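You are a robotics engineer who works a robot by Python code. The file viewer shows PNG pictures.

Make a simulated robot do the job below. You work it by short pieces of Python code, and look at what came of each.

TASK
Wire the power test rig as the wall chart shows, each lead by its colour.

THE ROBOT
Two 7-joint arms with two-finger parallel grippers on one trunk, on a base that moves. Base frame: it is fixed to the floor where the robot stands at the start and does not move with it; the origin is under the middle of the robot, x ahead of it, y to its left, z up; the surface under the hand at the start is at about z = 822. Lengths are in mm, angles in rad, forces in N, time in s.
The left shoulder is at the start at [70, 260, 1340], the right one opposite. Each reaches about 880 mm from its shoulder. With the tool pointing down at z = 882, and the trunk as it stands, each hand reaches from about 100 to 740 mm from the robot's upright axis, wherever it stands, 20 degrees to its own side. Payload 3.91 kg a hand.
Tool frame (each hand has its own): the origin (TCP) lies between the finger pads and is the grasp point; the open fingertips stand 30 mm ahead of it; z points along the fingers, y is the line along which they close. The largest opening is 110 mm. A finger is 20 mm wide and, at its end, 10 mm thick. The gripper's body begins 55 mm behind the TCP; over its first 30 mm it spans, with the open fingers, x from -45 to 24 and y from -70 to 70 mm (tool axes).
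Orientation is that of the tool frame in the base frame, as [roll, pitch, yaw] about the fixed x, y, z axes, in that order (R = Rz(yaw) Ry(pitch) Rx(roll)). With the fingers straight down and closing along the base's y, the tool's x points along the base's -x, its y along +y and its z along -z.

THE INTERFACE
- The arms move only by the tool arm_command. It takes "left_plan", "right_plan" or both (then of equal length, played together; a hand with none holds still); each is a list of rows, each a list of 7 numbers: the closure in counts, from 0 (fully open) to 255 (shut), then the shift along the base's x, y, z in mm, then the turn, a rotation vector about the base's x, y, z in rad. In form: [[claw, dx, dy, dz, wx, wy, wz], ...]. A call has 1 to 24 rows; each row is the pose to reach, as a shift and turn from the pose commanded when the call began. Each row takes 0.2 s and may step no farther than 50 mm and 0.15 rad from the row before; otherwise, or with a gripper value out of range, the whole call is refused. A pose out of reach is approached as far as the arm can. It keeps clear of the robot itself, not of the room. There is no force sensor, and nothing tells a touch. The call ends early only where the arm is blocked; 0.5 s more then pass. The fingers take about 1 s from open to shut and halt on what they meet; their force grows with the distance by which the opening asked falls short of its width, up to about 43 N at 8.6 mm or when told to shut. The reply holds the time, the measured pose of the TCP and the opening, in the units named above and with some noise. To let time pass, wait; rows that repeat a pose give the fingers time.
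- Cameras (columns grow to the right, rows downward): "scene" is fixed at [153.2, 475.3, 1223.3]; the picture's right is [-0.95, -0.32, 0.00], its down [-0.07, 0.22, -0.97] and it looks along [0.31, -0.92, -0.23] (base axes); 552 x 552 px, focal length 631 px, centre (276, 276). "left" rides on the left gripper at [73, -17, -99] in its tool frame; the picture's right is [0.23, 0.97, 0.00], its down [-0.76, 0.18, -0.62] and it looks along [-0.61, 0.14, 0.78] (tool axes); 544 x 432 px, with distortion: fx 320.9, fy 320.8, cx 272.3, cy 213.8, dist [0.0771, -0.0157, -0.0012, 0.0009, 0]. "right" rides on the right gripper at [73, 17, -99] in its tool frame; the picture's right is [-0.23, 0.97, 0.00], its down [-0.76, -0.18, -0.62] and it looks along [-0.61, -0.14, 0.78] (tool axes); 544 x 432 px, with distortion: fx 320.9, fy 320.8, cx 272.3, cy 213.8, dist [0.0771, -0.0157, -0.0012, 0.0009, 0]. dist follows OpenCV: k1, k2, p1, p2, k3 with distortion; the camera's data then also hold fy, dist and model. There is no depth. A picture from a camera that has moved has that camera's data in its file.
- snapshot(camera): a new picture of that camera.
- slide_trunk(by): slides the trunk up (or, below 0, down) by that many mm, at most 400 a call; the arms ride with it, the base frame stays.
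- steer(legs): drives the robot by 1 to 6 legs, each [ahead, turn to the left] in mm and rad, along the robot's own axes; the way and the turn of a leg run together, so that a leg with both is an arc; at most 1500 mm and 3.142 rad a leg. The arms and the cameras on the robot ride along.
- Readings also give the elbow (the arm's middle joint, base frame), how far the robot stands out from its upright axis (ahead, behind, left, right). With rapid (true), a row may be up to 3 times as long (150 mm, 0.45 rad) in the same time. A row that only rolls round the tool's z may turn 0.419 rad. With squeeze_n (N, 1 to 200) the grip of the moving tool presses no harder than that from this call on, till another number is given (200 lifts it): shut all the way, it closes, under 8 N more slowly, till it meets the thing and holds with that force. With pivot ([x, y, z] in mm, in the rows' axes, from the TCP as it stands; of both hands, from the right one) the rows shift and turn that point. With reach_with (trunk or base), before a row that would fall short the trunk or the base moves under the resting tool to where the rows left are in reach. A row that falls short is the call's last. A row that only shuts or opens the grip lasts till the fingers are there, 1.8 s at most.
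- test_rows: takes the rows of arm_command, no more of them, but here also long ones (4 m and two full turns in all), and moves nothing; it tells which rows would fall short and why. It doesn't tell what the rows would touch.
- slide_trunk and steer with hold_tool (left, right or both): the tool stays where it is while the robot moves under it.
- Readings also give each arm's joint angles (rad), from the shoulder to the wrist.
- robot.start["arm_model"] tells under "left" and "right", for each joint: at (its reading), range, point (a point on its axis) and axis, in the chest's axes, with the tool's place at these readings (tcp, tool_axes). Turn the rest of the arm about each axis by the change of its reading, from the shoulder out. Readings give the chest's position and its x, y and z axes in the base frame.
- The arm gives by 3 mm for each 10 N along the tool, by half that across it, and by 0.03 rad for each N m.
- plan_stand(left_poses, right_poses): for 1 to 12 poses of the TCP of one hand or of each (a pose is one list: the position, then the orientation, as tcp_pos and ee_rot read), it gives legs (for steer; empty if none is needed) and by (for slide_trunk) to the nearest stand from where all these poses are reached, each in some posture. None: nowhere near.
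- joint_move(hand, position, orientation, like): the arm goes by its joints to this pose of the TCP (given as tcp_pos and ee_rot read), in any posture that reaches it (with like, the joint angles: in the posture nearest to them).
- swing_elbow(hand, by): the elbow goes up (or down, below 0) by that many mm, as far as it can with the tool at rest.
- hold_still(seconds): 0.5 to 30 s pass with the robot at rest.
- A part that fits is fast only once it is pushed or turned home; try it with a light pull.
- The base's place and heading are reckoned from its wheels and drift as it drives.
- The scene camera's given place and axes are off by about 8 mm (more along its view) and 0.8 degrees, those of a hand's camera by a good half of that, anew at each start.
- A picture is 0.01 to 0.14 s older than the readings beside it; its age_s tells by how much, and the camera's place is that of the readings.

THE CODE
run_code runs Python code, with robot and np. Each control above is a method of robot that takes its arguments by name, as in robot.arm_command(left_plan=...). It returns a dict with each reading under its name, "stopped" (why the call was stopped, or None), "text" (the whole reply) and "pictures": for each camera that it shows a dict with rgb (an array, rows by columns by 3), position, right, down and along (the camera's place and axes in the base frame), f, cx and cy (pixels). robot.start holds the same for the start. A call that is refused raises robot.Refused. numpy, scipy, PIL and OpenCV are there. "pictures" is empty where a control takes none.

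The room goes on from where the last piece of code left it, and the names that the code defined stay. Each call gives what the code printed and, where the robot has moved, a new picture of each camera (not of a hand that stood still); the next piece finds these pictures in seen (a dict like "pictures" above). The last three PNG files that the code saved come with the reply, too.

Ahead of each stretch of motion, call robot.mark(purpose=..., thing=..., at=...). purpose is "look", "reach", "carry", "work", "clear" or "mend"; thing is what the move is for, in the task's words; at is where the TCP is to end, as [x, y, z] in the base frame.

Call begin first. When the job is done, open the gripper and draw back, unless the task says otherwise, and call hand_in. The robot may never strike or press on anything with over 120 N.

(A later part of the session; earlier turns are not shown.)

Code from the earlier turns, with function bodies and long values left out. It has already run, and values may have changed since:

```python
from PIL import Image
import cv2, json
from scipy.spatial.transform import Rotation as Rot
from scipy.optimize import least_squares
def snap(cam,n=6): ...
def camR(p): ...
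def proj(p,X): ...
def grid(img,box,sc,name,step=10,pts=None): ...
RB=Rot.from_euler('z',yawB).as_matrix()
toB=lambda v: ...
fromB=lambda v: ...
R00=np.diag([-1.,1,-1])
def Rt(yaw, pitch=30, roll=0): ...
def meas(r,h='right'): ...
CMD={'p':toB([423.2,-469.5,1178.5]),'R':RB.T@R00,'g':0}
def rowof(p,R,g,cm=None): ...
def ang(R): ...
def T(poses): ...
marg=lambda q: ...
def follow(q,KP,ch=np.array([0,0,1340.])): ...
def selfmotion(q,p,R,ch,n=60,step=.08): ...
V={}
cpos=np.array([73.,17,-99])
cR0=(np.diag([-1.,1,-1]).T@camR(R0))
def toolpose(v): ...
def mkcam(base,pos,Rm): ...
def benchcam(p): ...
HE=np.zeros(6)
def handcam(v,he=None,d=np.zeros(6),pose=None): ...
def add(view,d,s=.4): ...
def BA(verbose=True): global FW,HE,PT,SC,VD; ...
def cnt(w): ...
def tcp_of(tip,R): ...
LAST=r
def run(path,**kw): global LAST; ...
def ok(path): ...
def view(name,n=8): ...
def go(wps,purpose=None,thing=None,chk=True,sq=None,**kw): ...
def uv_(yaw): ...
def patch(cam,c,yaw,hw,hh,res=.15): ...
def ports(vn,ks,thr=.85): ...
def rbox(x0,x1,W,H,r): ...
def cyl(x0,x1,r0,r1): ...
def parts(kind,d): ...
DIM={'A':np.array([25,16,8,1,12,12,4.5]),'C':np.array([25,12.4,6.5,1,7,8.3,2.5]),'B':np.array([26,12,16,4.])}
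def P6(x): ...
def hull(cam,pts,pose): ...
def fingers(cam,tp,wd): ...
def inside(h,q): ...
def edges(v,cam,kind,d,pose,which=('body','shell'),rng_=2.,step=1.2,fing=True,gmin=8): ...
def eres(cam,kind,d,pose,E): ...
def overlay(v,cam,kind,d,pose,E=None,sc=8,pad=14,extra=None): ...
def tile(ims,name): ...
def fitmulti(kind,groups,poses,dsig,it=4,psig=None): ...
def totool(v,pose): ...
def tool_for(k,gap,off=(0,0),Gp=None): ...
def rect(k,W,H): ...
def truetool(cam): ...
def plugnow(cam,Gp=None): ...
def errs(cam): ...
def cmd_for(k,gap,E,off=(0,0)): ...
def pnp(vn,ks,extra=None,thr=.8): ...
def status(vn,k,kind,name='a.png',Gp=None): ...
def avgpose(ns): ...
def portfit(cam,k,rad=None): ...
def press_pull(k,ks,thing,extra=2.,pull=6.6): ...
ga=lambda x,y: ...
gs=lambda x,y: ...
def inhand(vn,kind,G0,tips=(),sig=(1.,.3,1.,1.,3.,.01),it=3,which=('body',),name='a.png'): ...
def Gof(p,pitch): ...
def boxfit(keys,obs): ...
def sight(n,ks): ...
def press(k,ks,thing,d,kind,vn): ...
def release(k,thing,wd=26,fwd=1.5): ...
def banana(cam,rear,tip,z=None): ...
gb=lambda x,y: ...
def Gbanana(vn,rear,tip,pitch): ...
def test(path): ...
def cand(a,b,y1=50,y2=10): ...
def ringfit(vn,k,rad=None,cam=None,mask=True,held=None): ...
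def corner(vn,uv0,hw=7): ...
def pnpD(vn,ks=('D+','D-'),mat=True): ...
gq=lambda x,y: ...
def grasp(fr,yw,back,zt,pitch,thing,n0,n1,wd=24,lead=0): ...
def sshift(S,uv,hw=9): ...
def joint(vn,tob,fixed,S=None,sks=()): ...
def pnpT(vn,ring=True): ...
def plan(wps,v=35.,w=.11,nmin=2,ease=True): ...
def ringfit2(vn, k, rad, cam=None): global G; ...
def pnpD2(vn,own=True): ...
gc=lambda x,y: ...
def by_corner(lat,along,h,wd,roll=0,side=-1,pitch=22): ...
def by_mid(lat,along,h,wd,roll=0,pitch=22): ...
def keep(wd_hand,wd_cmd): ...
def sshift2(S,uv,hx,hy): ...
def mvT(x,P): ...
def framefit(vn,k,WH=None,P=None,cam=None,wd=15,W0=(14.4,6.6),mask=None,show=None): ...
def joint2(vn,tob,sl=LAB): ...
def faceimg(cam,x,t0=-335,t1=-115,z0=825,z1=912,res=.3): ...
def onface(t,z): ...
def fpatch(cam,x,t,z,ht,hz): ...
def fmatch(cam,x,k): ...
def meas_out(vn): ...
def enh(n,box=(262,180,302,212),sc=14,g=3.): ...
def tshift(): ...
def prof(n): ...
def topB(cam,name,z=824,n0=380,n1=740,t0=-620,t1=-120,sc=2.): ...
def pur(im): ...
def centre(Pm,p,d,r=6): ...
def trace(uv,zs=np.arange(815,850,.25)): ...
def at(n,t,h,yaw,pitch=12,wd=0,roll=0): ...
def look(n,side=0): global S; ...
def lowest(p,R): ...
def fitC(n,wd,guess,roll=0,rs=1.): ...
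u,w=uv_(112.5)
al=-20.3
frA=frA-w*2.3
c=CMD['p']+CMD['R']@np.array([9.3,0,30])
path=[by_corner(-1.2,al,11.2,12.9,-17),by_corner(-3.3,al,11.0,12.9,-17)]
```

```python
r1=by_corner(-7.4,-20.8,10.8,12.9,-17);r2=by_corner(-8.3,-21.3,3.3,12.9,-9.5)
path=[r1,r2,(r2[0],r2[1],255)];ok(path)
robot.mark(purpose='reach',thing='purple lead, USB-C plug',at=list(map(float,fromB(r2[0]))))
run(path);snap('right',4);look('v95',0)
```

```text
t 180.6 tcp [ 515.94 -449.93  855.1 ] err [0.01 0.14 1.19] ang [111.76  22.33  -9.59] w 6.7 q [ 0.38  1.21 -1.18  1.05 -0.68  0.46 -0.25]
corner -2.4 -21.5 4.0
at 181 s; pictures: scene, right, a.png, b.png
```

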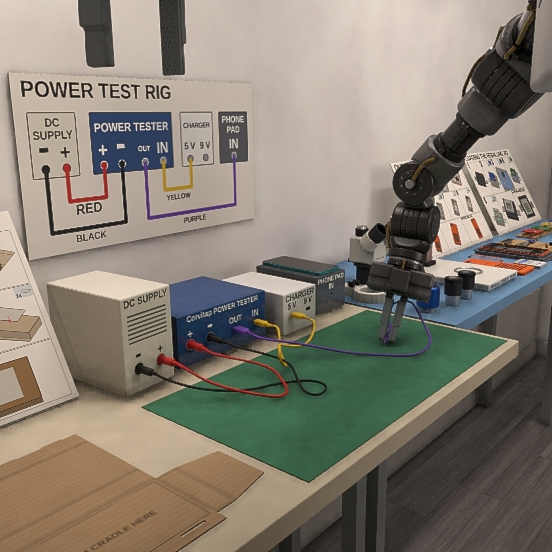

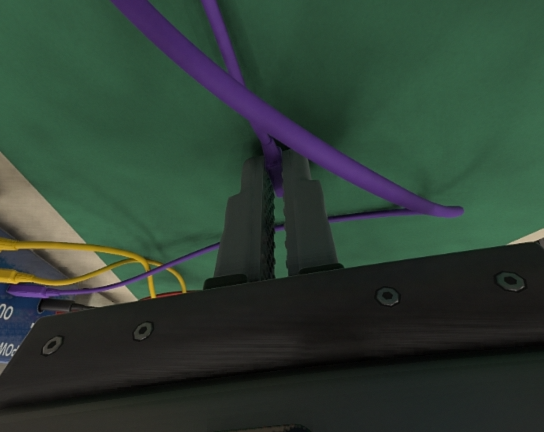

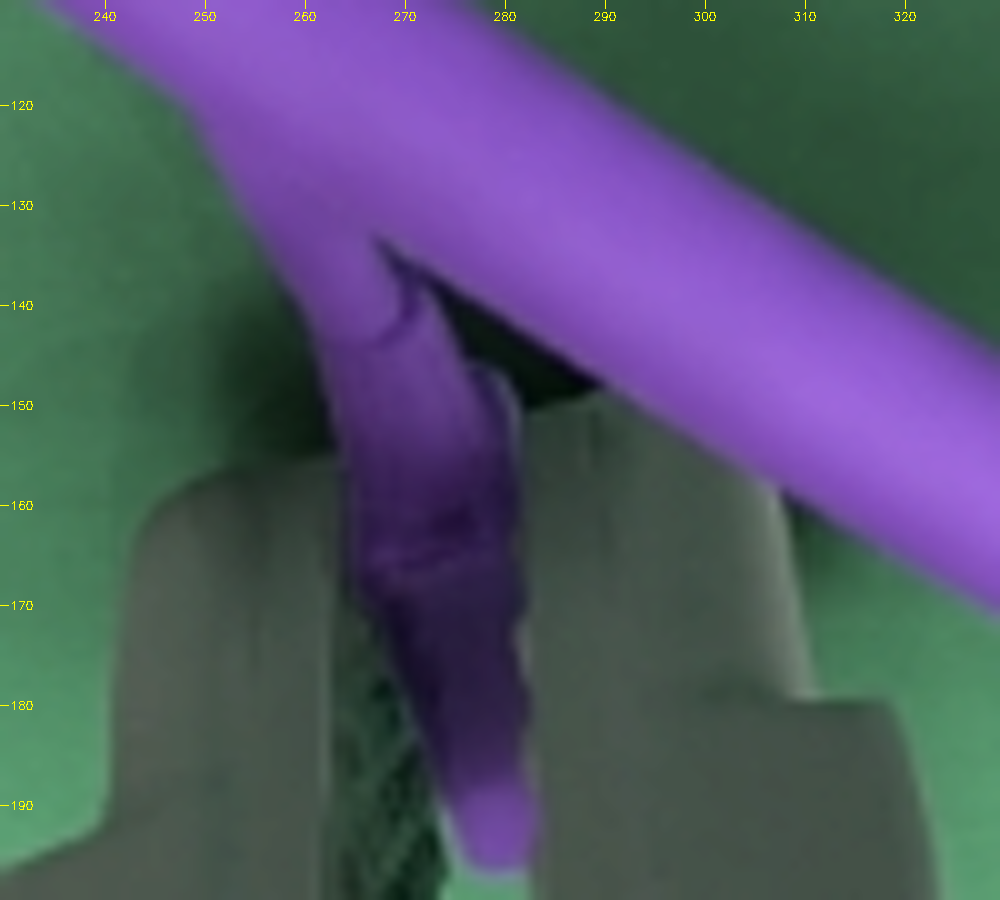

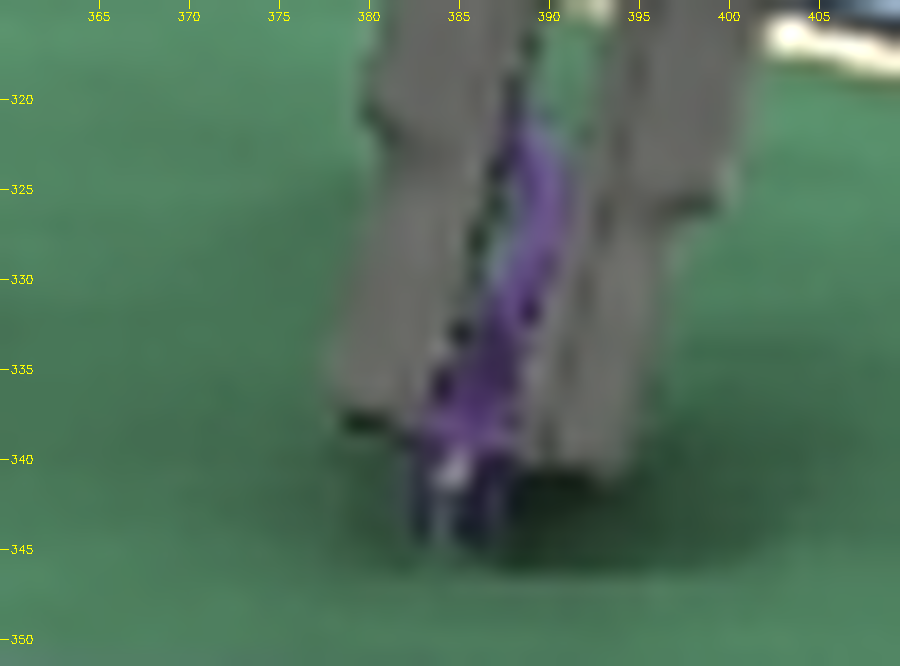

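```python
print(R00,RB,cpos,cR0,HE)
print({k:v for k,v in robot.start.items() if k.startswith('left') })
am=robot.start['arm_model']['left'];print({k:np.round(v,3).tolist() if k!='slides' else v for k,v in am.items()})
S=snap('scene',8);Image.fromarray(cv2.resize(S['rgb'][200:450,250:552],None,fx=4,fy=4,interpolation=cv2.INTER_CUBIC)).save('a.png')
L=snap('left',4);Image.fromarray(L['rgb']).save('b.png')
```

```text
[[-1.  0.  0.]
 [ 0.  1.  0.]
 [ 0.  0. -1.]] [[ 0.93  0.36  0.  ]
 [-0.36  0.93 -0.  ]
 [-0.    0.    1.  ]] [ 73.  17. -99.] [[-0.23 -0.76 -0.61]
 [ 0.97 -0.18 -0.14]
 [-0.   -0.62  0.78]] [ 3.56 -1.71 -1.72 -0.   -0.   -0.  ]
{'left_tcp_pos': [456.2, -33.5, 1208.3], 'left_ee_rot': [3.141, 0.0, -3.141], 'left_gripper_width': 110.1, 'left_joint angles': [2.365, -0.183, -2.222, 1.737, -0.646, 0.649, -2.742], 'left_elbow': [339.4, 167.8, 1591.0]}
{'at': [2.365, -0.183, -2.221, 1.737, -0.645, 0.649, -2.742], 'range': [[-1.152, 2.967], [-0.401, 2.566], [-2.566, 2.566], [0.035, 2.513], [-1.466, 1.466], [-2.007, 2.007], [-3.002, 3.002]], 'point': [[69.8, 188.1, 0.0], [69.8, 260.5, 0.0], [148.0, 239.8, 79.7], [340.7, 167.3, 249.1], [412.5, -14.4, 120.2], [455.7, -32.6, 58.4], [455.7, -32.6, 3.4]], 'axis': [[0.0, -1.0, 0.0], [-0.714, 0.0, 0.701], [-0.689, 0.182, -0.702], [0.645, 0.595, -0.479], [-0.734, 0.309, -0.604], [0.388, 0.922, 0.0], [0.0, -0.0, 1.0]], 'slides': [False, False, False, False, False, False, False], 'tcp': [455.7, -32.6, -131.6], 'tool_axes': [[-1.0, -0.0, 0.0], [-0.0, 1.0, 0.0], [-0.0, 0.0, -1.0]]}
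at 181 s; pictures: a.png, b.png
```

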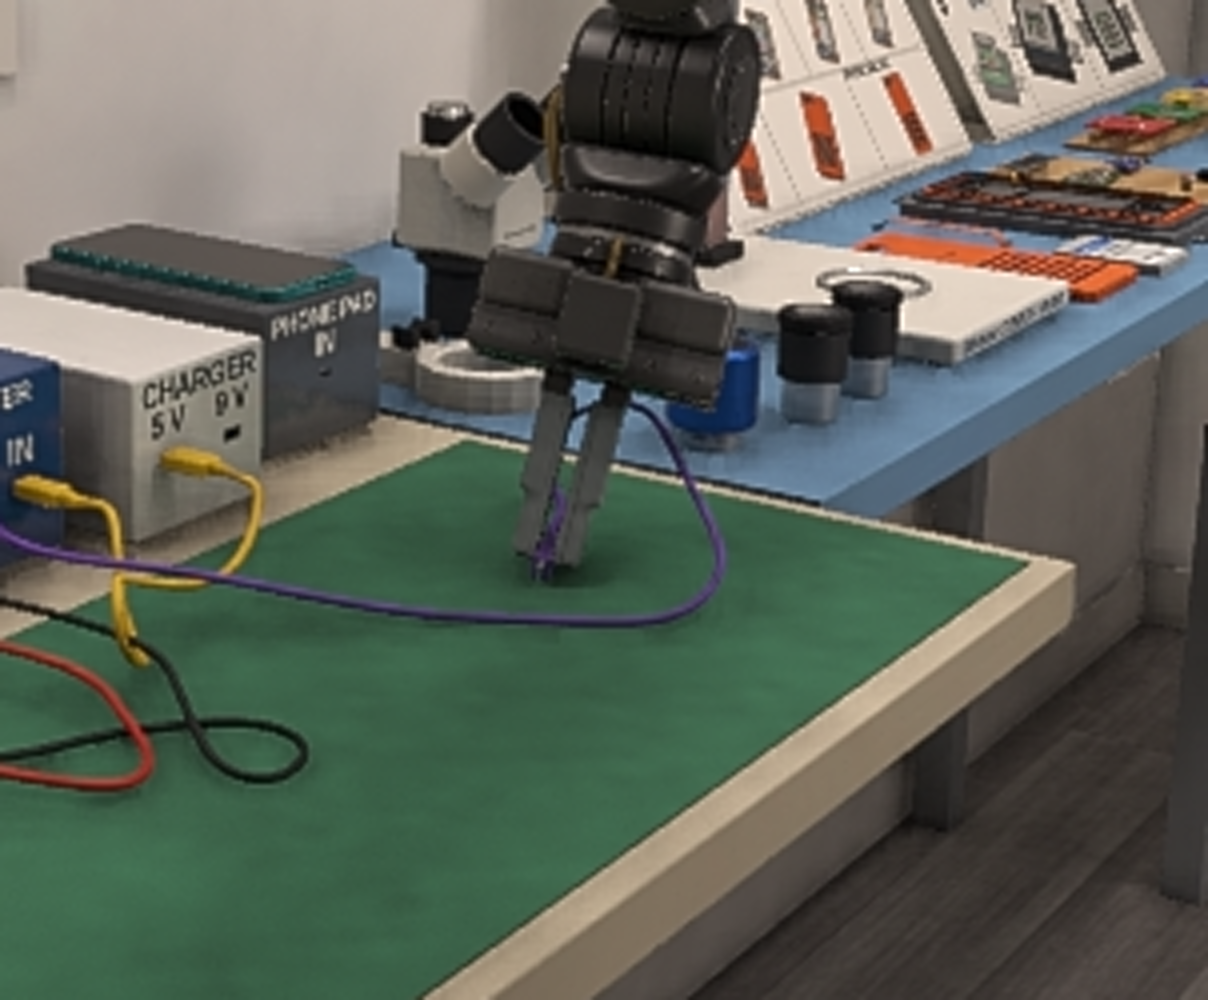

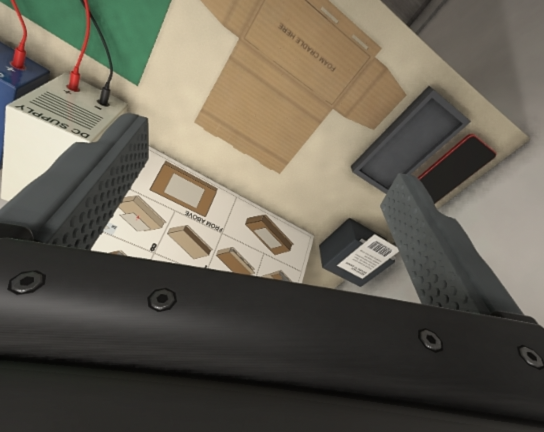

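```python
AM={h:{k:np.array(v) for k,v in robot.start['arm_model'][h].items()} for h in('left','right')}
CH=np.array(LAST['chest position']) if 'chest position' in LAST else np.array([-.2,.8,1420.3])
def fk(h,q,full=False):
    m=AM[h];R=np.eye(3);t=np.zeros(3);pts=[];ax=[]
    for i in range(7):
        pts.append(R@m['point'][i]+t+CH);ax.append(R@m['axis'][i])
        Ri=Rot.from_rotvec(m['axis'][i]/np.linalg.norm(m['axis'][i])*(q[i]-m['at'][i])).as_matrix();t=t+R@(m['point'][i]-Ri@m['point'][i]);R=R@Ri
    p=R@m['tcp']+t+CH;Rm=R@m['tool_axes'].T
    return (p,Rm,np.array(pts),np.array(ax)) if full else (p,Rm)
def iksteps(h,q,poses):
    q=np.array(q,float);lo,hi=AM[h]['range'].T;out=[]
    for p,R in poses:
        for it in range(30):
            p0,R0,pts,ax=fk(h,q,True);e=np.r_[(p-p0)/300,Rot.from_matrix(R@R0.T).as_rotvec()]
            J=np.r_[np.cross(ax,p0-pts).T/300,ax.T];Ji=J.T@np.linalg.inv(J@J.T+1e-4*np.eye(6))
            z=-.01*((q-(lo+hi)/2)/((hi-lo)/2))**5
            q=np.clip(q+Ji@e+(np.eye(7)-Ji@J)@z,lo,hi)
        out.append((q.copy(),np.linalg.norm(e)))
    return out
qL=np.array(LAST['left_joint angles']);qR=np.array(LAST['right_joint angles'])
print(fk('right',qR)[0],LAST['right_tcp_pos'],fk('left',qL)[0])
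pL,RL=meas(LAST,'left');LC=dict(p=pL,R=RB.T@np.diag([-1.,1,-1]),g=0.)
def plugframe(yaw,pitch): return Rot.from_euler('ZY',[yaw,-pitch],degrees=True).as_matrix()
def leftpose(F,Rp,gap,roll):
    # fingers point against the plug's nose; roll 0: camera on top; roll 90: camera on the plug's left
    z=-Rp[:,0];x=Rp[:,2]*np.cos(np.radians(roll))+Rp[:,1]*np.sin(np.radians(roll));R=np.c_[x,np.cross(z,x),z]
    return F+Rp[:,0]*(gap+30),R
def interp(a,b,n): 
    rv=Rot.from_matrix(b[1]@a[1].T).as_rotvec();return [(a[0]+(b[0]-a[0])*s,Rot.from_rotvec(rv*s).as_matrix()@a[1]) for s in np.linspace(0,1,n+1)[1:]]
tob=lambda P:[(fromB(p),RB@R) for p,R in P]
for F,yaw,pit in[((500,-150,1000),112,30),((500,-200,980),112,35),((520,-100,1030),112,20),((500,-150,1000),125,30),((480,-220,960),115,45),((500,-150,1000),100,30)]:
    F=np.array(F,float);Rp=plugframe(yaw,pit);Rr=Rp@Rt(0,22);pr=F-Rr@np.array([-11.8,0,35.4])
    a=leftpose(F,Rp,1,0);b=leftpose(F,Rp,1,90)
    o=iksteps('left',qL,tob(interp((LC['p'],LC['R']),a,12)+interp(a,b,4)));o2=iksteps('right',qR,tob(interp((CMD['p'],CMD['R']),(pr,Rr),12)))
    print(F,yaw,pit,'base',fromB(F).round(),'\n L',o[11][0],o[-1][0][-1].round(2),round(max(x[1] for x in o),3),'elbow',fk('left',o[11][0],True)[2][3].round(),'\n R',o2[-1][0],round(max(x[1] for x in o2),3))
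    print(' ',robot.test_rows(left_plan=[rowof(p,R,0,LC) for p,R in interp((LC['p'],LC['R']),a,12)+interp(a,b,4)])['text'][:200],'|',robot.test_rows(right_plan=[rowof(p,R,255) for p,R in interp((CMD['p'],CMD['R']),(pr,Rr),12)])['text'][:200])
```

```text
[ 318.84 -606.1   855.38] [318.8, -605.8, 855.1] [ 455.91  -31.8  1288.8 ]
[ 500. -150. 1000.] 112 30 base [ 412. -320. 1000.] 
 L [ 1.01 -0.2  -1.79  1.2  -0.24 -0.09 -2.06] -3.0 0.003 elbow [ 377.  158. 1222.] 
 R [ 0.66  1.14 -1.06  1.58 -0.98  0.54  0.29] 0.0
  every row is in reach | every row is in reach
[ 500. -200.  980.] 112 35 base [ 394. -367.  980.] 
 L [ 0.99 -0.38 -1.81  0.98 -0.31 -0.09 -2.04] -3.0 0.262 elbow [ 352.   95. 1228.] 
 R [ 0.65  1.15 -1.15  1.36 -1.    0.76  0.08] 0.0
  left hand would fall short: row 12, 13, 14, 15, 16 (row 12: the arm would meet the robot's body; short by 10.0 mm and 0.052 rad; the last pose is in reach with the trunk moved by -50.0 mm; with reach_ | every row is in reach
[ 520. -100. 1030.] 112 20 base [ 449. -281. 1030.] 
 L [ 1.   -0.05 -1.74  1.26 -0.12  0.06 -2.13] -3.0 0.032 elbow [ 384.  212. 1213.] 
 R [ 0.84  1.07 -1.07  1.72 -1.1   0.29  0.52] 0.0
  every row is in reach | every row is in reach
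[ 500. -150. 1000.] 125 30 base [ 412. -320. 1000.] 
 L [ 0.96 -0.19 -1.8   1.32 -0.12 -0.4  -2.  ] -3.0 0.0 elbow [ 365.  162. 1203.] 
 R [ 0.91  1.03 -1.3   1.4  -1.18  0.65  0.03] 0.0
  every row is in reach | every row is in reach
[ 480. -220.  960.] 115 45 base [ 368. -378.  960.] 
 L [ 0.93 -0.4  -1.71  0.91 -0.52 -0.28 -2.06] -3.0 0.439 elbow [ 338.   85. 1217.] 
 R [ 0.75  1.05 -1.43  1.08 -1.06  1.09 -0.2 ] 0.0
  left hand would fall short: row 11, 12, 13, 14, 15, 16 (row 11: the arm would meet the robot's body; short by 23.0 mm and 0.087 rad; no clear posture reaches the last pose from here; with reach_with t | every row is in reach
[ 500. -150. 1000.] 100 30 base [ 412. -320. 1000.] 
 L [ 1.07 -0.25 -1.81  1.02 -0.33  0.21 -2.14] -3.0 0.06 elbow [ 381.  138. 1242.] 
 R [ 0.44  1.22 -0.92  1.73 -0.74  0.43  0.51] 0.0
  every row is in reach | every row is in reach
at 181 s; pictures: scene
```

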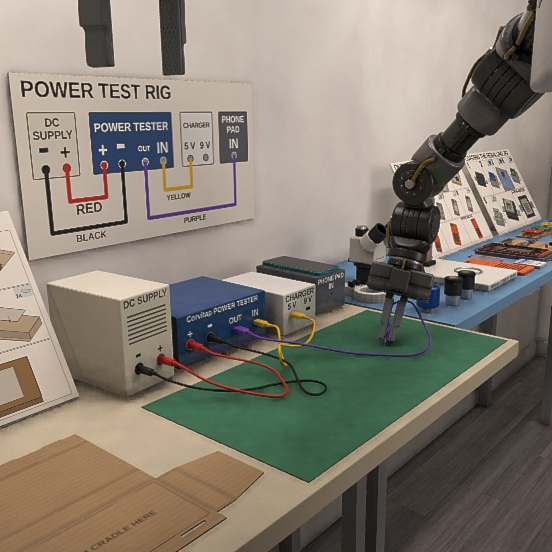

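```python
def planL(wps,**kw):
    global CMD
    k=CMD;CMD=LC
    try: return plan(wps,**kw)
    finally: CMD=k
def run2(pl=None,pr=None,**kw):
    global LAST
    a={}
    if pl: a['left_plan']=[rowof(*x,LC) for x in pl]
    if pr: a['right_plan']=[rowof(*x) for x in pr]
    r=robot.arm_command(**a,**kw);LAST=r
    if r['stopped'] or 'short' in r['text']: print('STOPPED',r['stopped'],r['text']);return r
    if pl: LC.update(p=pl[-1][0],R=pl[-1][1],g=pl[-1][2])
    if pr: CMD.update(p=pr[-1][0],R=pr[-1][1],g=pr[-1][2])
    for h,c in(('left',LC),('right',CMD)):
        p,R=meas(r,h);print(h,'t',r['t'],'err',p-c['p'],np.degrees(Rot.from_matrix(R@c['R'].T).as_rotvec()),'w',r[h+'_gripper_width'],'q',np.array(r[h+'_joint angles']))
    return r
Rx=lambda a:Rot.from_euler('x',a,degrees=True).as_matrix()
Gf=np.array([-11.5,0,35.9]);F=np.array([500.,-140,1012]);Rp=plugframe(118,27)
for r0,dl in((0,90),(15,75),(25,65),(30,90)):
    Rr=Rp@Rt(0,22,r0);pr=F-Rr@Gf
    a=leftpose(F,Rp,1,-r0);b=leftpose(F,Rp,1,-r0+dl);Rr2=Rp@Rt(0,22,r0+90-dl)
    print(r0,dl,'closing axes dot',round(a[1][:,1]@Rr[:,1],3),round(b[1][:,1]@Rr2[:,1],3))
    PL=interp((LC['p'],LC['R']),a,12)+interp(a,b,4);PR=interp((CMD['p'],CMD['R']),(pr,Rr),12)+interp((pr,Rr),(F-Rr2@Gf,Rr2),4)
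    o=iksteps('left',qL,tob(PL));o2=iksteps('right',qR,tob(PR));print(' L',o[11][0],o[-1][0],'\n R',o2[11][0],o2[-1][0])
    print(' ',robot.test_rows(left_plan=[rowof(p,R,0,LC) for p,R in PL],right_plan=[rowof(p,R,255) for p,R in PR])['text'][:400])
```

```text
0 90 closing axes dot 1.0 0.0
 L [ 0.98 -0.14 -1.78  1.31 -0.15 -0.22 -2.06] [ 1.35 -0.36 -2.47  1.3   0.35 -0.27 -3.  ] 
 R [ 0.8   1.11 -1.13  1.58 -1.09  0.51  0.26] [ 0.84  1.12 -1.2   1.59 -1.05  0.53  0.27]
  every row is in reach
15 75 closing axes dot 1.0 0.0
 L [ 0.95 -0.13 -1.72  1.31 -0.19 -0.23 -1.85] [ 1.19 -0.22 -2.13  1.31  0.11 -0.22 -2.79] 
 R [ 1.09  0.94 -1.49  1.32 -1.31  0.7   0.17] [ 1.34  0.64 -2.12  0.99 -1.37  1.13 -0.01]
  every row is in reach
25 65 closing axes dot 1.0 -0.0
 L [ 0.92 -0.13 -1.68  1.31 -0.21 -0.24 -1.71] [ 1.12 -0.19 -2.02  1.32  0.02 -0.21 -2.54] 
 R [ 1.26  0.76 -1.83  1.09 -1.4   0.92  0.04] [ 1.45  0.42 -2.57  0.96 -0.31  1.68  0.8 ]
  right hand would fall short: row 15, 16 (row 15: joint 3 at its end (1 is at the shoulder); short by 3.0 mm and 0.087 rad; another posture of the arm reaches the last pose; with reach_with the robot looks for a place from which the rows are in reach)
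30 90 closing axes dot 1.0 0.0
 L [ 0.91 -0.13 -1.66  1.31 -0.23 -0.24 -1.64] [ 1.19 -0.23 -2.15  1.31  0.12 -0.22 -2.78] 
 R [ 1.33  0.64 -2.1   0.98 -1.39  1.12 -0.03] [ 1.38  0.66 -2.19  1.06 -1.23  1.15  0.1 ]
  every row is in reach
at 181 s; pictures: scene
```

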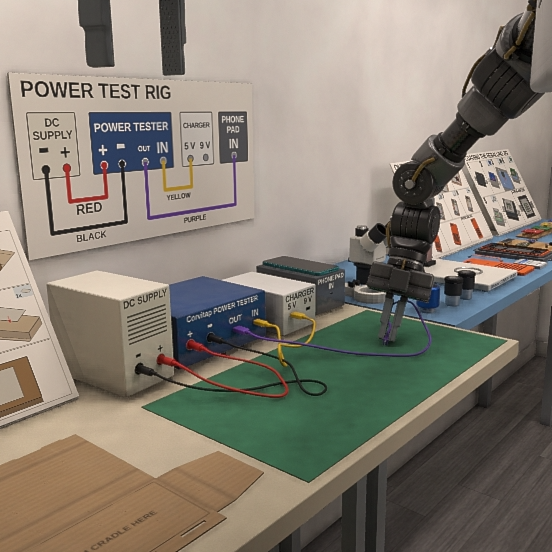

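```python
import itertools
def marg(h,q): lo,hi=AM[h]['range'].T;return np.min(np.minimum(q-lo,hi-q))
res=[]
for F_,yaw,pit,r0 in itertools.product([(500,-140,1012),(520,-80,1030),(480,-60,1000),(500,-100,1080)],(95,108,120),(5,18,30),(10,22)):
    F_=np.array(F_,float);Rp=plugframe(yaw,pit);Rr=Rp@Rt(0,22,r0);pr=F_-Rr@Gf
    a=leftpose(F_,Rp,1,-r0);b=leftpose(F_,Rp,1,-r0+90)
    o=iksteps('left',qL,tob(interp((LC['p'],LC['R']),a,4)+interp(a,b,2)));o2=iksteps('right',qR,tob(interp((CMD['p'],CMD['R']),(pr,Rr),4)))
    res.append((round(min(marg('left',o[3][0]),marg('left',o[-1][0]),marg('right',o2[-1][0])),2),tuple(F_),yaw,pit,r0,o[3][0],o[-1][0],o2[-1][0]))
res.sort(key=lambda x:-x[0])
for r in res[:10]:print(r[0],np.array(r[1]),*r[2:])
```

```text
0.1 [ 500. -100. 1080.] 120 30 10 [ 1.2  -0.05 -1.81  1.57 -0.23 -0.36 -1.62] [ 1.47 -0.18 -2.21  1.58  0.1  -0.34 -2.88] [ 1.04  0.98 -1.19  1.52 -1.37  0.63  0.32]
0.09 [ 500. -100. 1080.] 95 30 22 [ 1.24 -0.11 -1.74  1.26 -0.43  0.26 -1.68] [ 1.44 -0.18 -2.15  1.29  0.03  0.31 -2.91] [ 0.8   1.08 -0.97  1.66 -1.18  0.59  0.76]
0.08 [ 500. -140. 1012.] 95 30 22 [ 1.11 -0.25 -1.81  0.99 -0.38  0.33 -1.79] [ 1.28 -0.33 -2.27  1.02  0.11  0.37 -2.91] [ 0.74  1.06 -1.07  1.45 -1.18  0.64  0.51]
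0.08 [ 500. -140. 1012.] 120 30 10 [ 1.05 -0.17 -1.85  1.34 -0.14 -0.29 -1.76] [ 1.32 -0.32 -2.32  1.34  0.18 -0.3  -2.89] [ 0.98  0.96 -1.3   1.31 -1.35  0.66  0.08]
0.08 [ 520.  -80. 1030.] 108 30 22 [ 1.13 -0.06 -1.76  1.28 -0.3   0.06 -1.66] [ 1.34 -0.15 -2.21  1.29  0.1   0.08 -2.88] [ 1.05  0.82 -1.32  1.2  -1.39  0.71  0.31]
0.08 [ 500. -100. 1080.] 108 30 22 [ 1.2  -0.05 -1.74  1.45 -0.34 -0.07 -1.55] [ 1.43 -0.14 -2.13  1.46  0.03 -0.03 -2.83] [ 1.04  0.96 -1.22  1.46 -1.39  0.7   0.46]
0.07 [ 500. -140. 1012.] 108 30 22 [ 1.06 -0.18 -1.79  1.21 -0.28 -0.01 -1.67] [ 1.29 -0.28 -2.25  1.22  0.12  0.01 -2.84] [ 0.99  0.93 -1.35  1.23 -1.39  0.74  0.2 ]
0.06 [ 520.  -80. 1030.] 95 30 22 [ 1.18 -0.14 -1.78  1.06 -0.41  0.39 -1.79] [ 1.34 -0.2  -2.24  1.09  0.1   0.43 -2.94] [ 0.82  0.95 -1.05  1.45 -1.19  0.58  0.62]
0.05 [ 500. -140. 1012.] 95 5 22 [ 0.88 -0.27 -1.7   0.68 -0.17  0.78 -1.98] [ 0.93 -0.33 -2.17  0.59  0.49  0.76 -2.95] [ 0.92  1.01 -1.11  1.65 -1.38  0.26  0.88]
0.05 [ 500. -140. 1012.] 120 30 22 [ 1.02 -0.16 -1.81  1.34 -0.17 -0.3  -1.59] [ 1.29 -0.29 -2.27  1.34  0.14 -0.29 -2.74] [ 1.23  0.77 -1.8   1.06 -1.42  0.94 -0.05]
at 181 s; pictures: none, as the robot has not moved
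```

```python
F=np.array([500.,-120,1045]);Rp=plugframe(104,30);r0=15;Rr=Rp@Rt(0,22,r0);pr=F-Rr@Gf
wR=[(CMD['p']+[-4,22,55],Rt(110,27,-6),0),(np.array([505,-300,1000.]),Rt(107,40,4),0),(pr,Rr,0)]
aL=leftpose(F,Rp,28,-r0);mid=interp((LC['p'],LC['R']),leftpose(F,Rp,110,-r0),4)[2]
wL=[(mid[0],mid[1],45),(aL[0],aL[1],18)]
pR=plan(wR,nmin=22);pLf=planL(wL,nmin=len(pR));pR=plan(wR,nmin=len(pLf));print(len(pR),len(pLf))
print(min(np.linalg.norm((a[0]+30*a[1][:,2])-(b[0]+30*b[1][:,2])) for a,b in zip(pR,pLf)))
t=robot.test_rows(left_plan=[rowof(*x,LC) for x in pLf],right_plan=[rowof(*x) for x in pR])['text'];print(t)
b=[(p,R,200) for p,R in interp(aL,leftpose(F,Rp,1,-r0),1)+interp(leftpose(F,Rp,1,-r0),leftpose(F,Rp,1,-r0+90),4)]
print(robot.test_rows(left_plan=[rowof(*x,LC) for x in pLf[::2]+[pLf[-1]]+b])['text'])
if t.strip()=='every row is in reach' and len(pR)==len(pLf)<=24:
    robot.mark(purpose='mend',thing='purple lead, USB-C plug: bring it to the left hand to turn it',at=list(map(float,fromB(pr))))
    run2(pLf,pR)
    v=view('v96',12);L=snap('left',12)
    Image.fromarray(cv2.resize(L['rgb'][60:300,140:400],None,fx=4,fy=4,interpolation=cv2.INTER_CUBIC)).save('a.png')
    Image.fromarray(cv2.resize(v['rgb'][80:290,170:400],None,fx=4,fy=4,interpolation=cv2.INTER_CUBIC)).save('b.png')
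```

```text
22 22
40.88931915311901
every row is in reach
every row is in reach
left t 185.7 err [-2.16 -2.32  1.5 ] [0.1  0.05 0.02] w 17.7 q [ 1.24 -0.07 -1.86  1.4  -0.25  0.04 -1.66]
right t 185.7 err [ 1.64  1.59 -1.89] [ 0.24  0.01 -0.12] w 6.7 q [ 0.76  1.04 -0.96  1.55 -1.26  0.56  0.49]
at 186 s; pictures: scene, right, left, a.png, b.png
```

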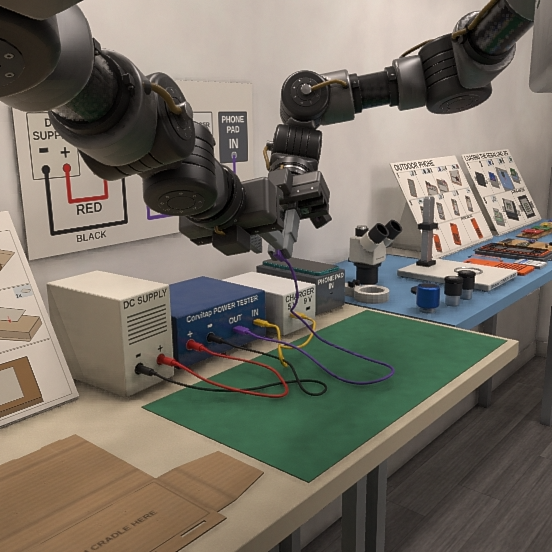

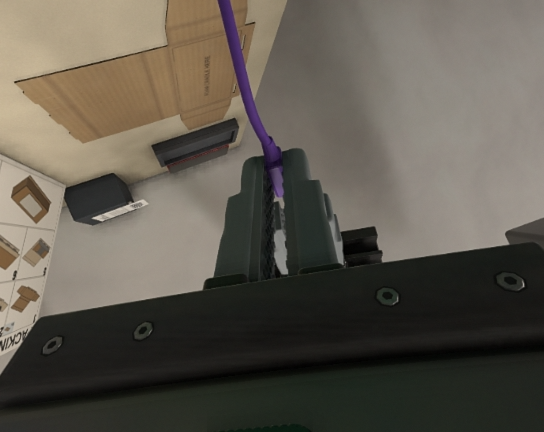

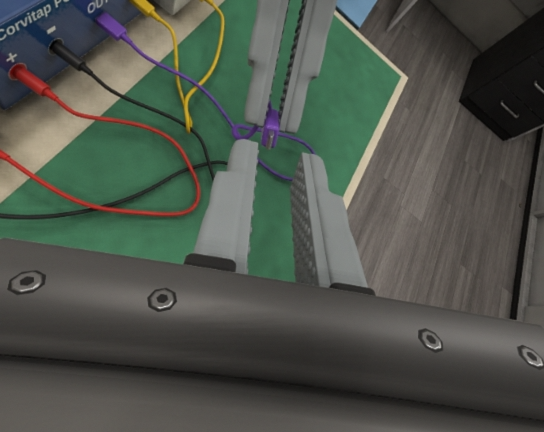

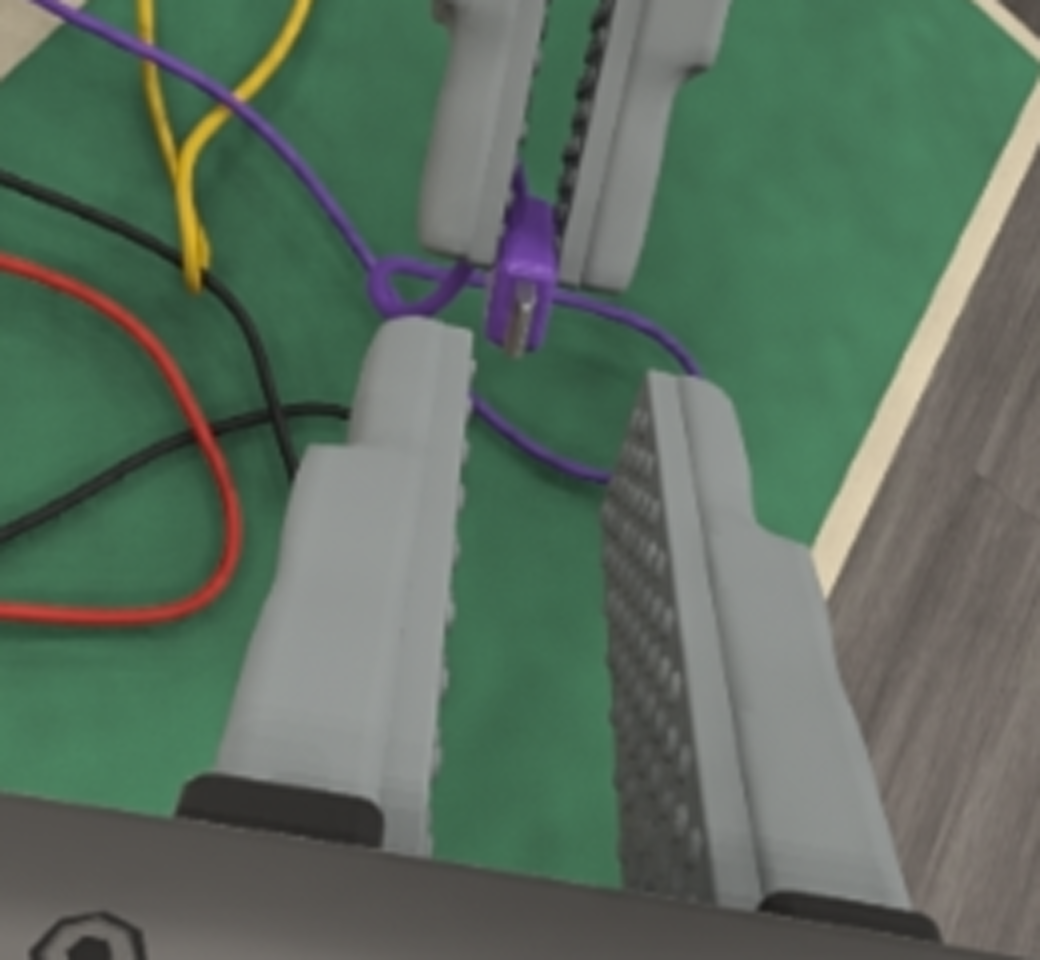

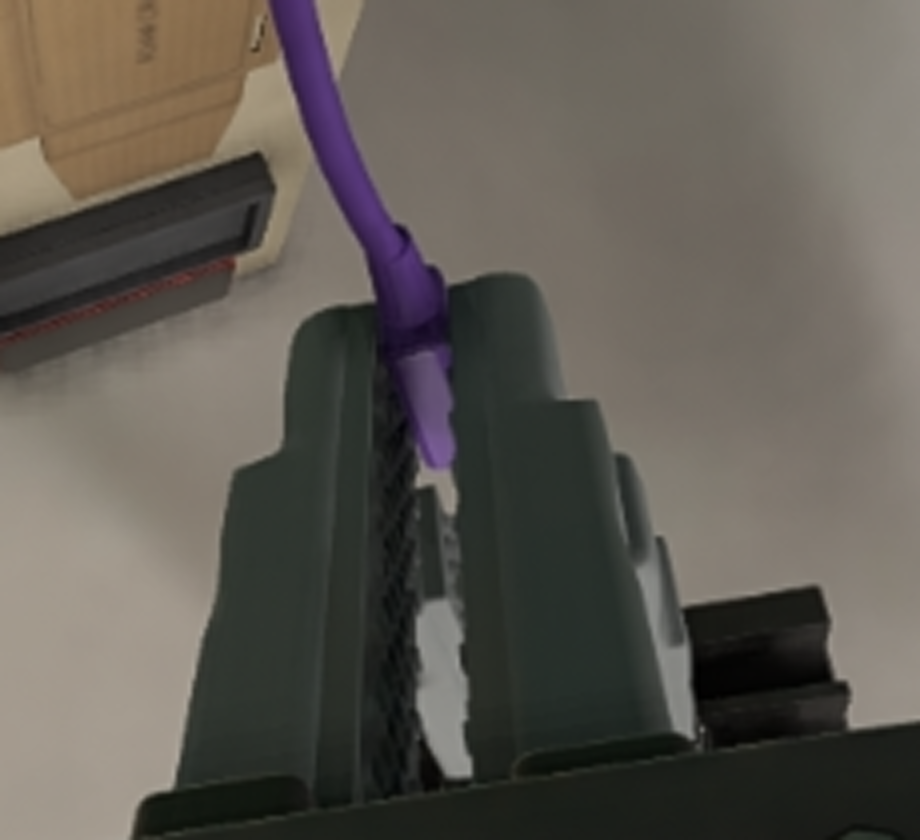

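```python
cposL=np.array([73.,-17,-99]);cRL=camR(dict(right=[.23,.97,0],down=[-.76,.18,-.62],along=[-.61,.14,.78]))
p_=robot.start['pictures']['left'] if 'pictures' in robot.start else None
tR0=Rot.from_euler('xyz',robot.start['left_ee_rot']).as_matrix();print(tR0.T@camR(p_)-cRL,tR0.T@(p_['position']-np.array(robot.start['left_tcp_pos'])))
def lview(n,k=16):
    L=snap('left',k);L['rd']=LAST;V[n]=L
    R2=RB.T@camR(L)@cRL.T;p2=toB(L['position'])-R2@cposL;tp,tR=meas(LAST,'left');L['lp']=((tp+p2)/2,Rot.from_matrix([tR,R2]).mean().as_matrix());print('left: cam-based err',p2-LC['p'],'reading',tp-LC['p']);return L
L=lview('l96');v=view('v96',16);R2=RB.T@camR(v)@cR0.T;print('right: cam-based',toB(v['position'])-R2@cpos-CMD['p'],meas(LAST)[0]-CMD['p'])
print('fk',toB(fk('left',LAST['left_joint angles'])[0])-LC['p'],toB(fk('right',LAST['right_joint angles'])[0])-CMD['p'],LAST['chest position'])
HL=np.zeros(6)
def lcam(L,he=None,d=np.zeros(3)):
    he=HL if he is None else he;tp,tR=L['lp'];return mkcam(L,tp+d+tR@(cposL+he[:3]),tR@Rot.from_rotvec(he[3:]).as_matrix()@cRL)
def fpts(tp,tR,wd,x): return np.array([tp+tR@np.array([x,s*(wd/2+1),30]) for s in(-1,1)])
rp=toolpose(v);cl=lcam(L);cr=handcam(v)
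pts=np.vstack([proj(cl,fpts(*L['lp'],17.7,9.1)),proj(cl,fpts(*rp,6.7,-9.1)),proj(cl,rp[0]+rp[1]@Gf)])
print(pts);grid(L['rgb'],(235,95,325,175),12,'a.png',pts=pts,step=5)
pts=np.vstack([proj(cr,fpts(*L['lp'],17.7,9.1)),proj(cr,fpts(*L['lp'],17.7,-9.1))]);print(pts)
grid(np.clip(v['rgb']*1.5,0,255).astype(np.uint8),(250,135,345,250),9,'b.png',pts=pts,step=5)
```

```text
[[-0. -0.  0.]
 [ 0. -0. -0.]
 [-0.  0.  0.]] [ 71.31 -17.8  -97.71]
left: cam-based err [-0.04 -2.34  0.83] reading [-2.16 -2.32  1.5 ]
right: cam-based [ 1.59  0.82 -0.97] [ 1.64  1.59 -1.89]
fk [-2.32 -0.92  2.2 ] [-0.14  2.5   0.25] [0.3, -0.6, 1419.6]
[[255.2  143.74]
 [298.6  153.1 ]
 [257.27 128.89]
 [273.39 132.54]
 [263.31 142.37]]
[[282.92 228.26]
 [317.82 222.21]
 [279.79 200.93]
 [312.96 194.72]]
at 186 s; pictures: a.png, b.png
```

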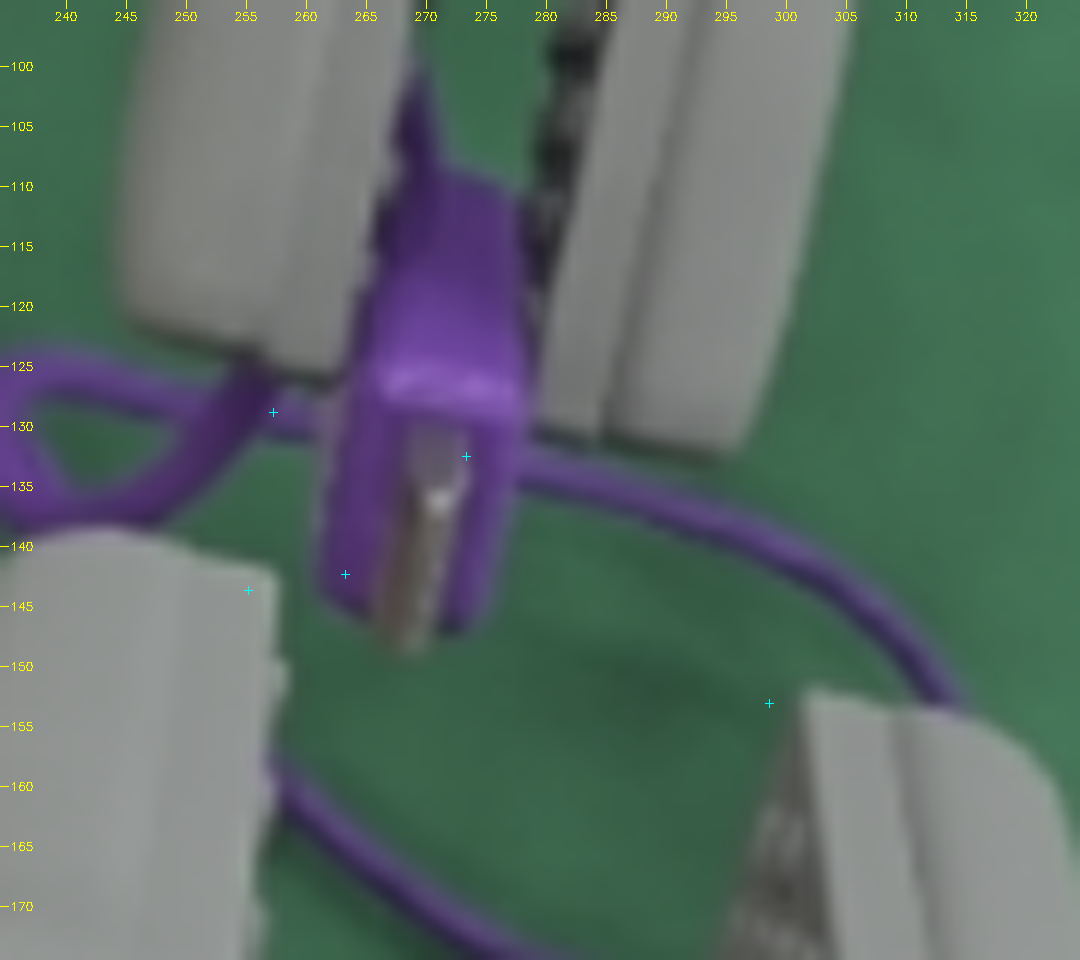

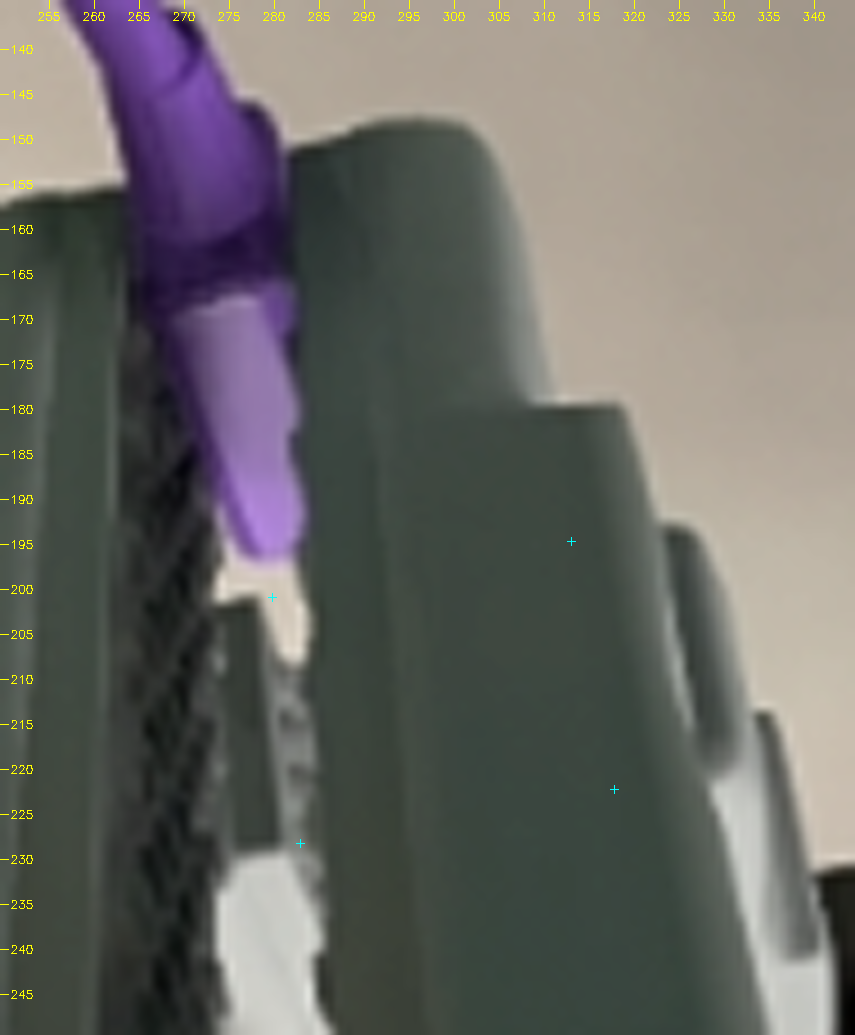

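```python
rp=toolpose(V['v96']);cr=handcam(V['v96']);L=V['l96']
oLL=np.array([(257.6,141.8),(301.5,151.8)]);oLR=np.array([(263,126.0),(279,130.0)]);oRL=np.array([(281,229),(278.3,201.0)])
def res(x):
    cl=lcam(L,x[:6],x[6:9]);lp=(L['lp'][0]+x[6:9],L['lp'][1])
    return np.r_[x[:6]/[2.5,2.5,2.5,.005,.005,.005],x[6:9]/1.3,((proj(cl,fpts(*lp,17.7,9.1))-oLL)/.6).ravel(),((proj(cl,fpts(*rp,6.7,-9.1))-oLR)/.7).ravel(),
        ((np.array([proj(cr,fpts(*lp,17.7,s)[0]) for s in(9.1,-9.1)])-oRL)/.7).ravel()]
s=least_squares(res,np.zeros(9),x_scale='jac');print(s.x,s.cost,s.fun[9:].round(1));HL=s.x[:6];dL=s.x[6:9]
cl=lcam(L,HL,dL);lp=(L['lp'][0]+dL,L['lp'][1])
Gq=(Gf,Rt(0,22).T@Rx(90))
def fit2(G0,views,sig=(2,.3,2,1,4,1.5),it=5,name='a.png',which=('body','shell')):
    def Gx(x): dp,dR=P6(x);B=Rt(0,22).T;return G0[0]+B@(dp+dR@[13,0,0]-[13,0,0]),B@dR@B.T@G0[1]
    x=np.zeros(6)
    for i in range(it):
        Ws=lambda x,r:(r[0]+r[1]@Gx(x)[0],r[1]@Gx(x)[1])
        EE=[edges(v,c,'C',DIM['C'],Ws(x,r),which=which,rng_=[3,2,1.3][min(i,2)],step=.8) for v,c,r in views]
        s=least_squares(lambda x:np.concatenate([x/np.array(sig)]+[eres(c,'C',DIM['C'],Ws(x,r),E)/1. for (v,c,r),E in zip(views,EE) if len(E)]),x,loss='soft_l1',f_scale=1.);x=s.x
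    print('dx',x,'sd',np.sqrt(np.diag(np.linalg.inv(s.jac.T@s.jac))),'G',Gx(x)[0])
    tile([overlay(v,c,'C',DIM['C'],Ws(x,r),E,sc=10,pad=8) for (v,c,r),E in zip(views,EE)],name);return Gx(x)
Gq=fit2((Gf+[-1,0,-2],Gq[1]),[(V['v96'],cr,rp),(L,cl,rp)])
W_=(rp[0]+rp[1]@Gq[0],rp[1]@Gq[1]);print('plug front in the left tool',lp[1].T@(W_[0]-lp[0]),'axis',lp[1].T@W_[1][:,0],'thin',lp[1].T@W_[1][:,2])
```

```text
[-1.03 -0.61  0.28  0.   -0.   -0.    0.8   1.53 -0.27] 2.619958977654475 [ 0.6  0.4  0.1 -0.4 -0.6  0.3 -0.5 -0.2 -0.2 -0.6 -0.7  0.6]
dx [ 0.66  0.58  0.11 -0.81 -1.18 -0.15] sd [0.31 0.1  0.26 0.55 1.29 1.05] G [-13.05   0.39  34.29]
plug front in the left tool [ 0.21 -2.64 56.93] axis [-0.02 -0.02 -1.  ] thin [ 0.   -1.    0.02]
at 186 s; pictures: a.png
```

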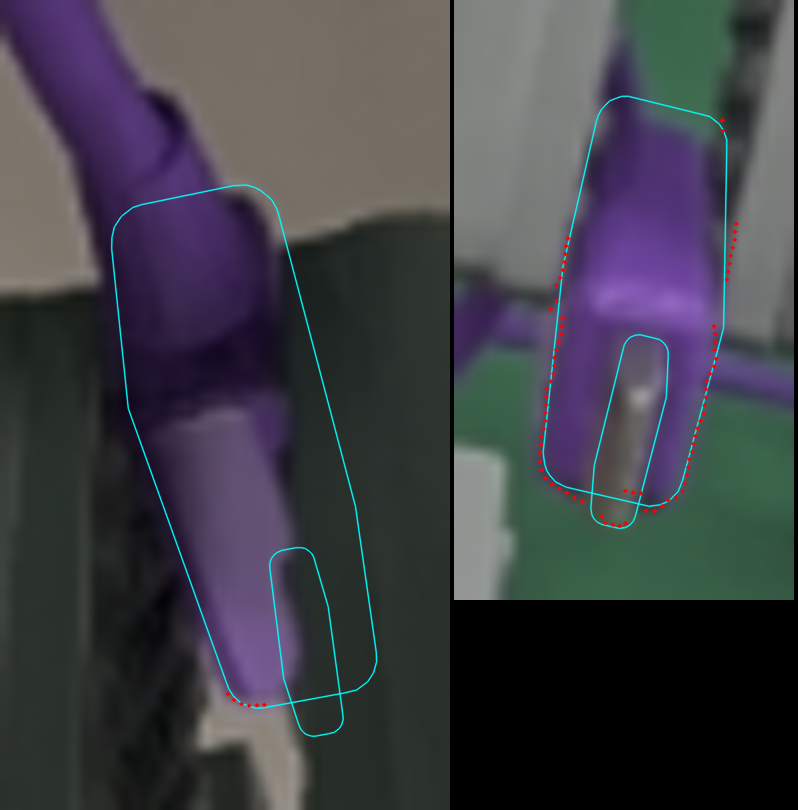

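```python
d=lp[1]@np.array([0.2,-2.6,56.9-30-1.2]);a=(LC['p']+d,LC['R'],14)
pl=planL([(LC['p']+d*.7+lp[1]@[0,-.6,0],LC['R'],16),a],v=10)
robot.mark(purpose='reach',thing='purple lead, USB-C plug: its shell, with the left hand',at=list(map(float,fromB(a[0]))))
run2(pl);snap('left',6)
L=lview('l97');v=view('v97',16);wl=LAST['left_gripper_width']
rp=toolpose(v);cr=handcam(v);cl=lcam(L,HL,dL);lp=(L['lp'][0]+dL,L['lp'][1])
pts=np.vstack([proj(cl,fpts(*lp,wl,9.1)),proj(cl,fpts(*rp,6.7,-9.1))]);print(pts);grid(L['rgb'],(235,110,325,200),11,'a.png',pts=pts,step=5)
pts=np.vstack([proj(cr,fpts(*lp,wl,9.1)),proj(cr,fpts(*lp,wl,-9.1))]);print(pts)
grid(np.clip(v['rgb']*1.5,0,255).astype(np.uint8),(250,135,345,250),9,'b.png',pts=pts,step=5)
```

```text
left t 187.0 err [-1.89 -1.1   1.9 ] [ 0.01 -0.02 -0.03] w 13.9 q [ 1.21 -0.14 -1.87  1.29 -0.24  0.07 -1.68]
right t 187.0 err [ 1.86  1.57 -1.49] [ 0.24  0.01 -0.12] w 6.7 q [ 0.76  1.04 -0.96  1.55 -1.26  0.56  0.49]
left: cam-based err [ 1.04 -2.36  0.3 ] reading [-1.89 -1.1   1.9 ]
[[262.26 142.98]
 [297.44 150.65]
 [267.78 150.38]
 [285.86 154.28]]
[[268.77 207.07]
 [300.21 201.25]
 [265.97 177.54]
 [295.71 171.6 ]]
at 187 s; pictures: scene, left, a.png, b.png
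```

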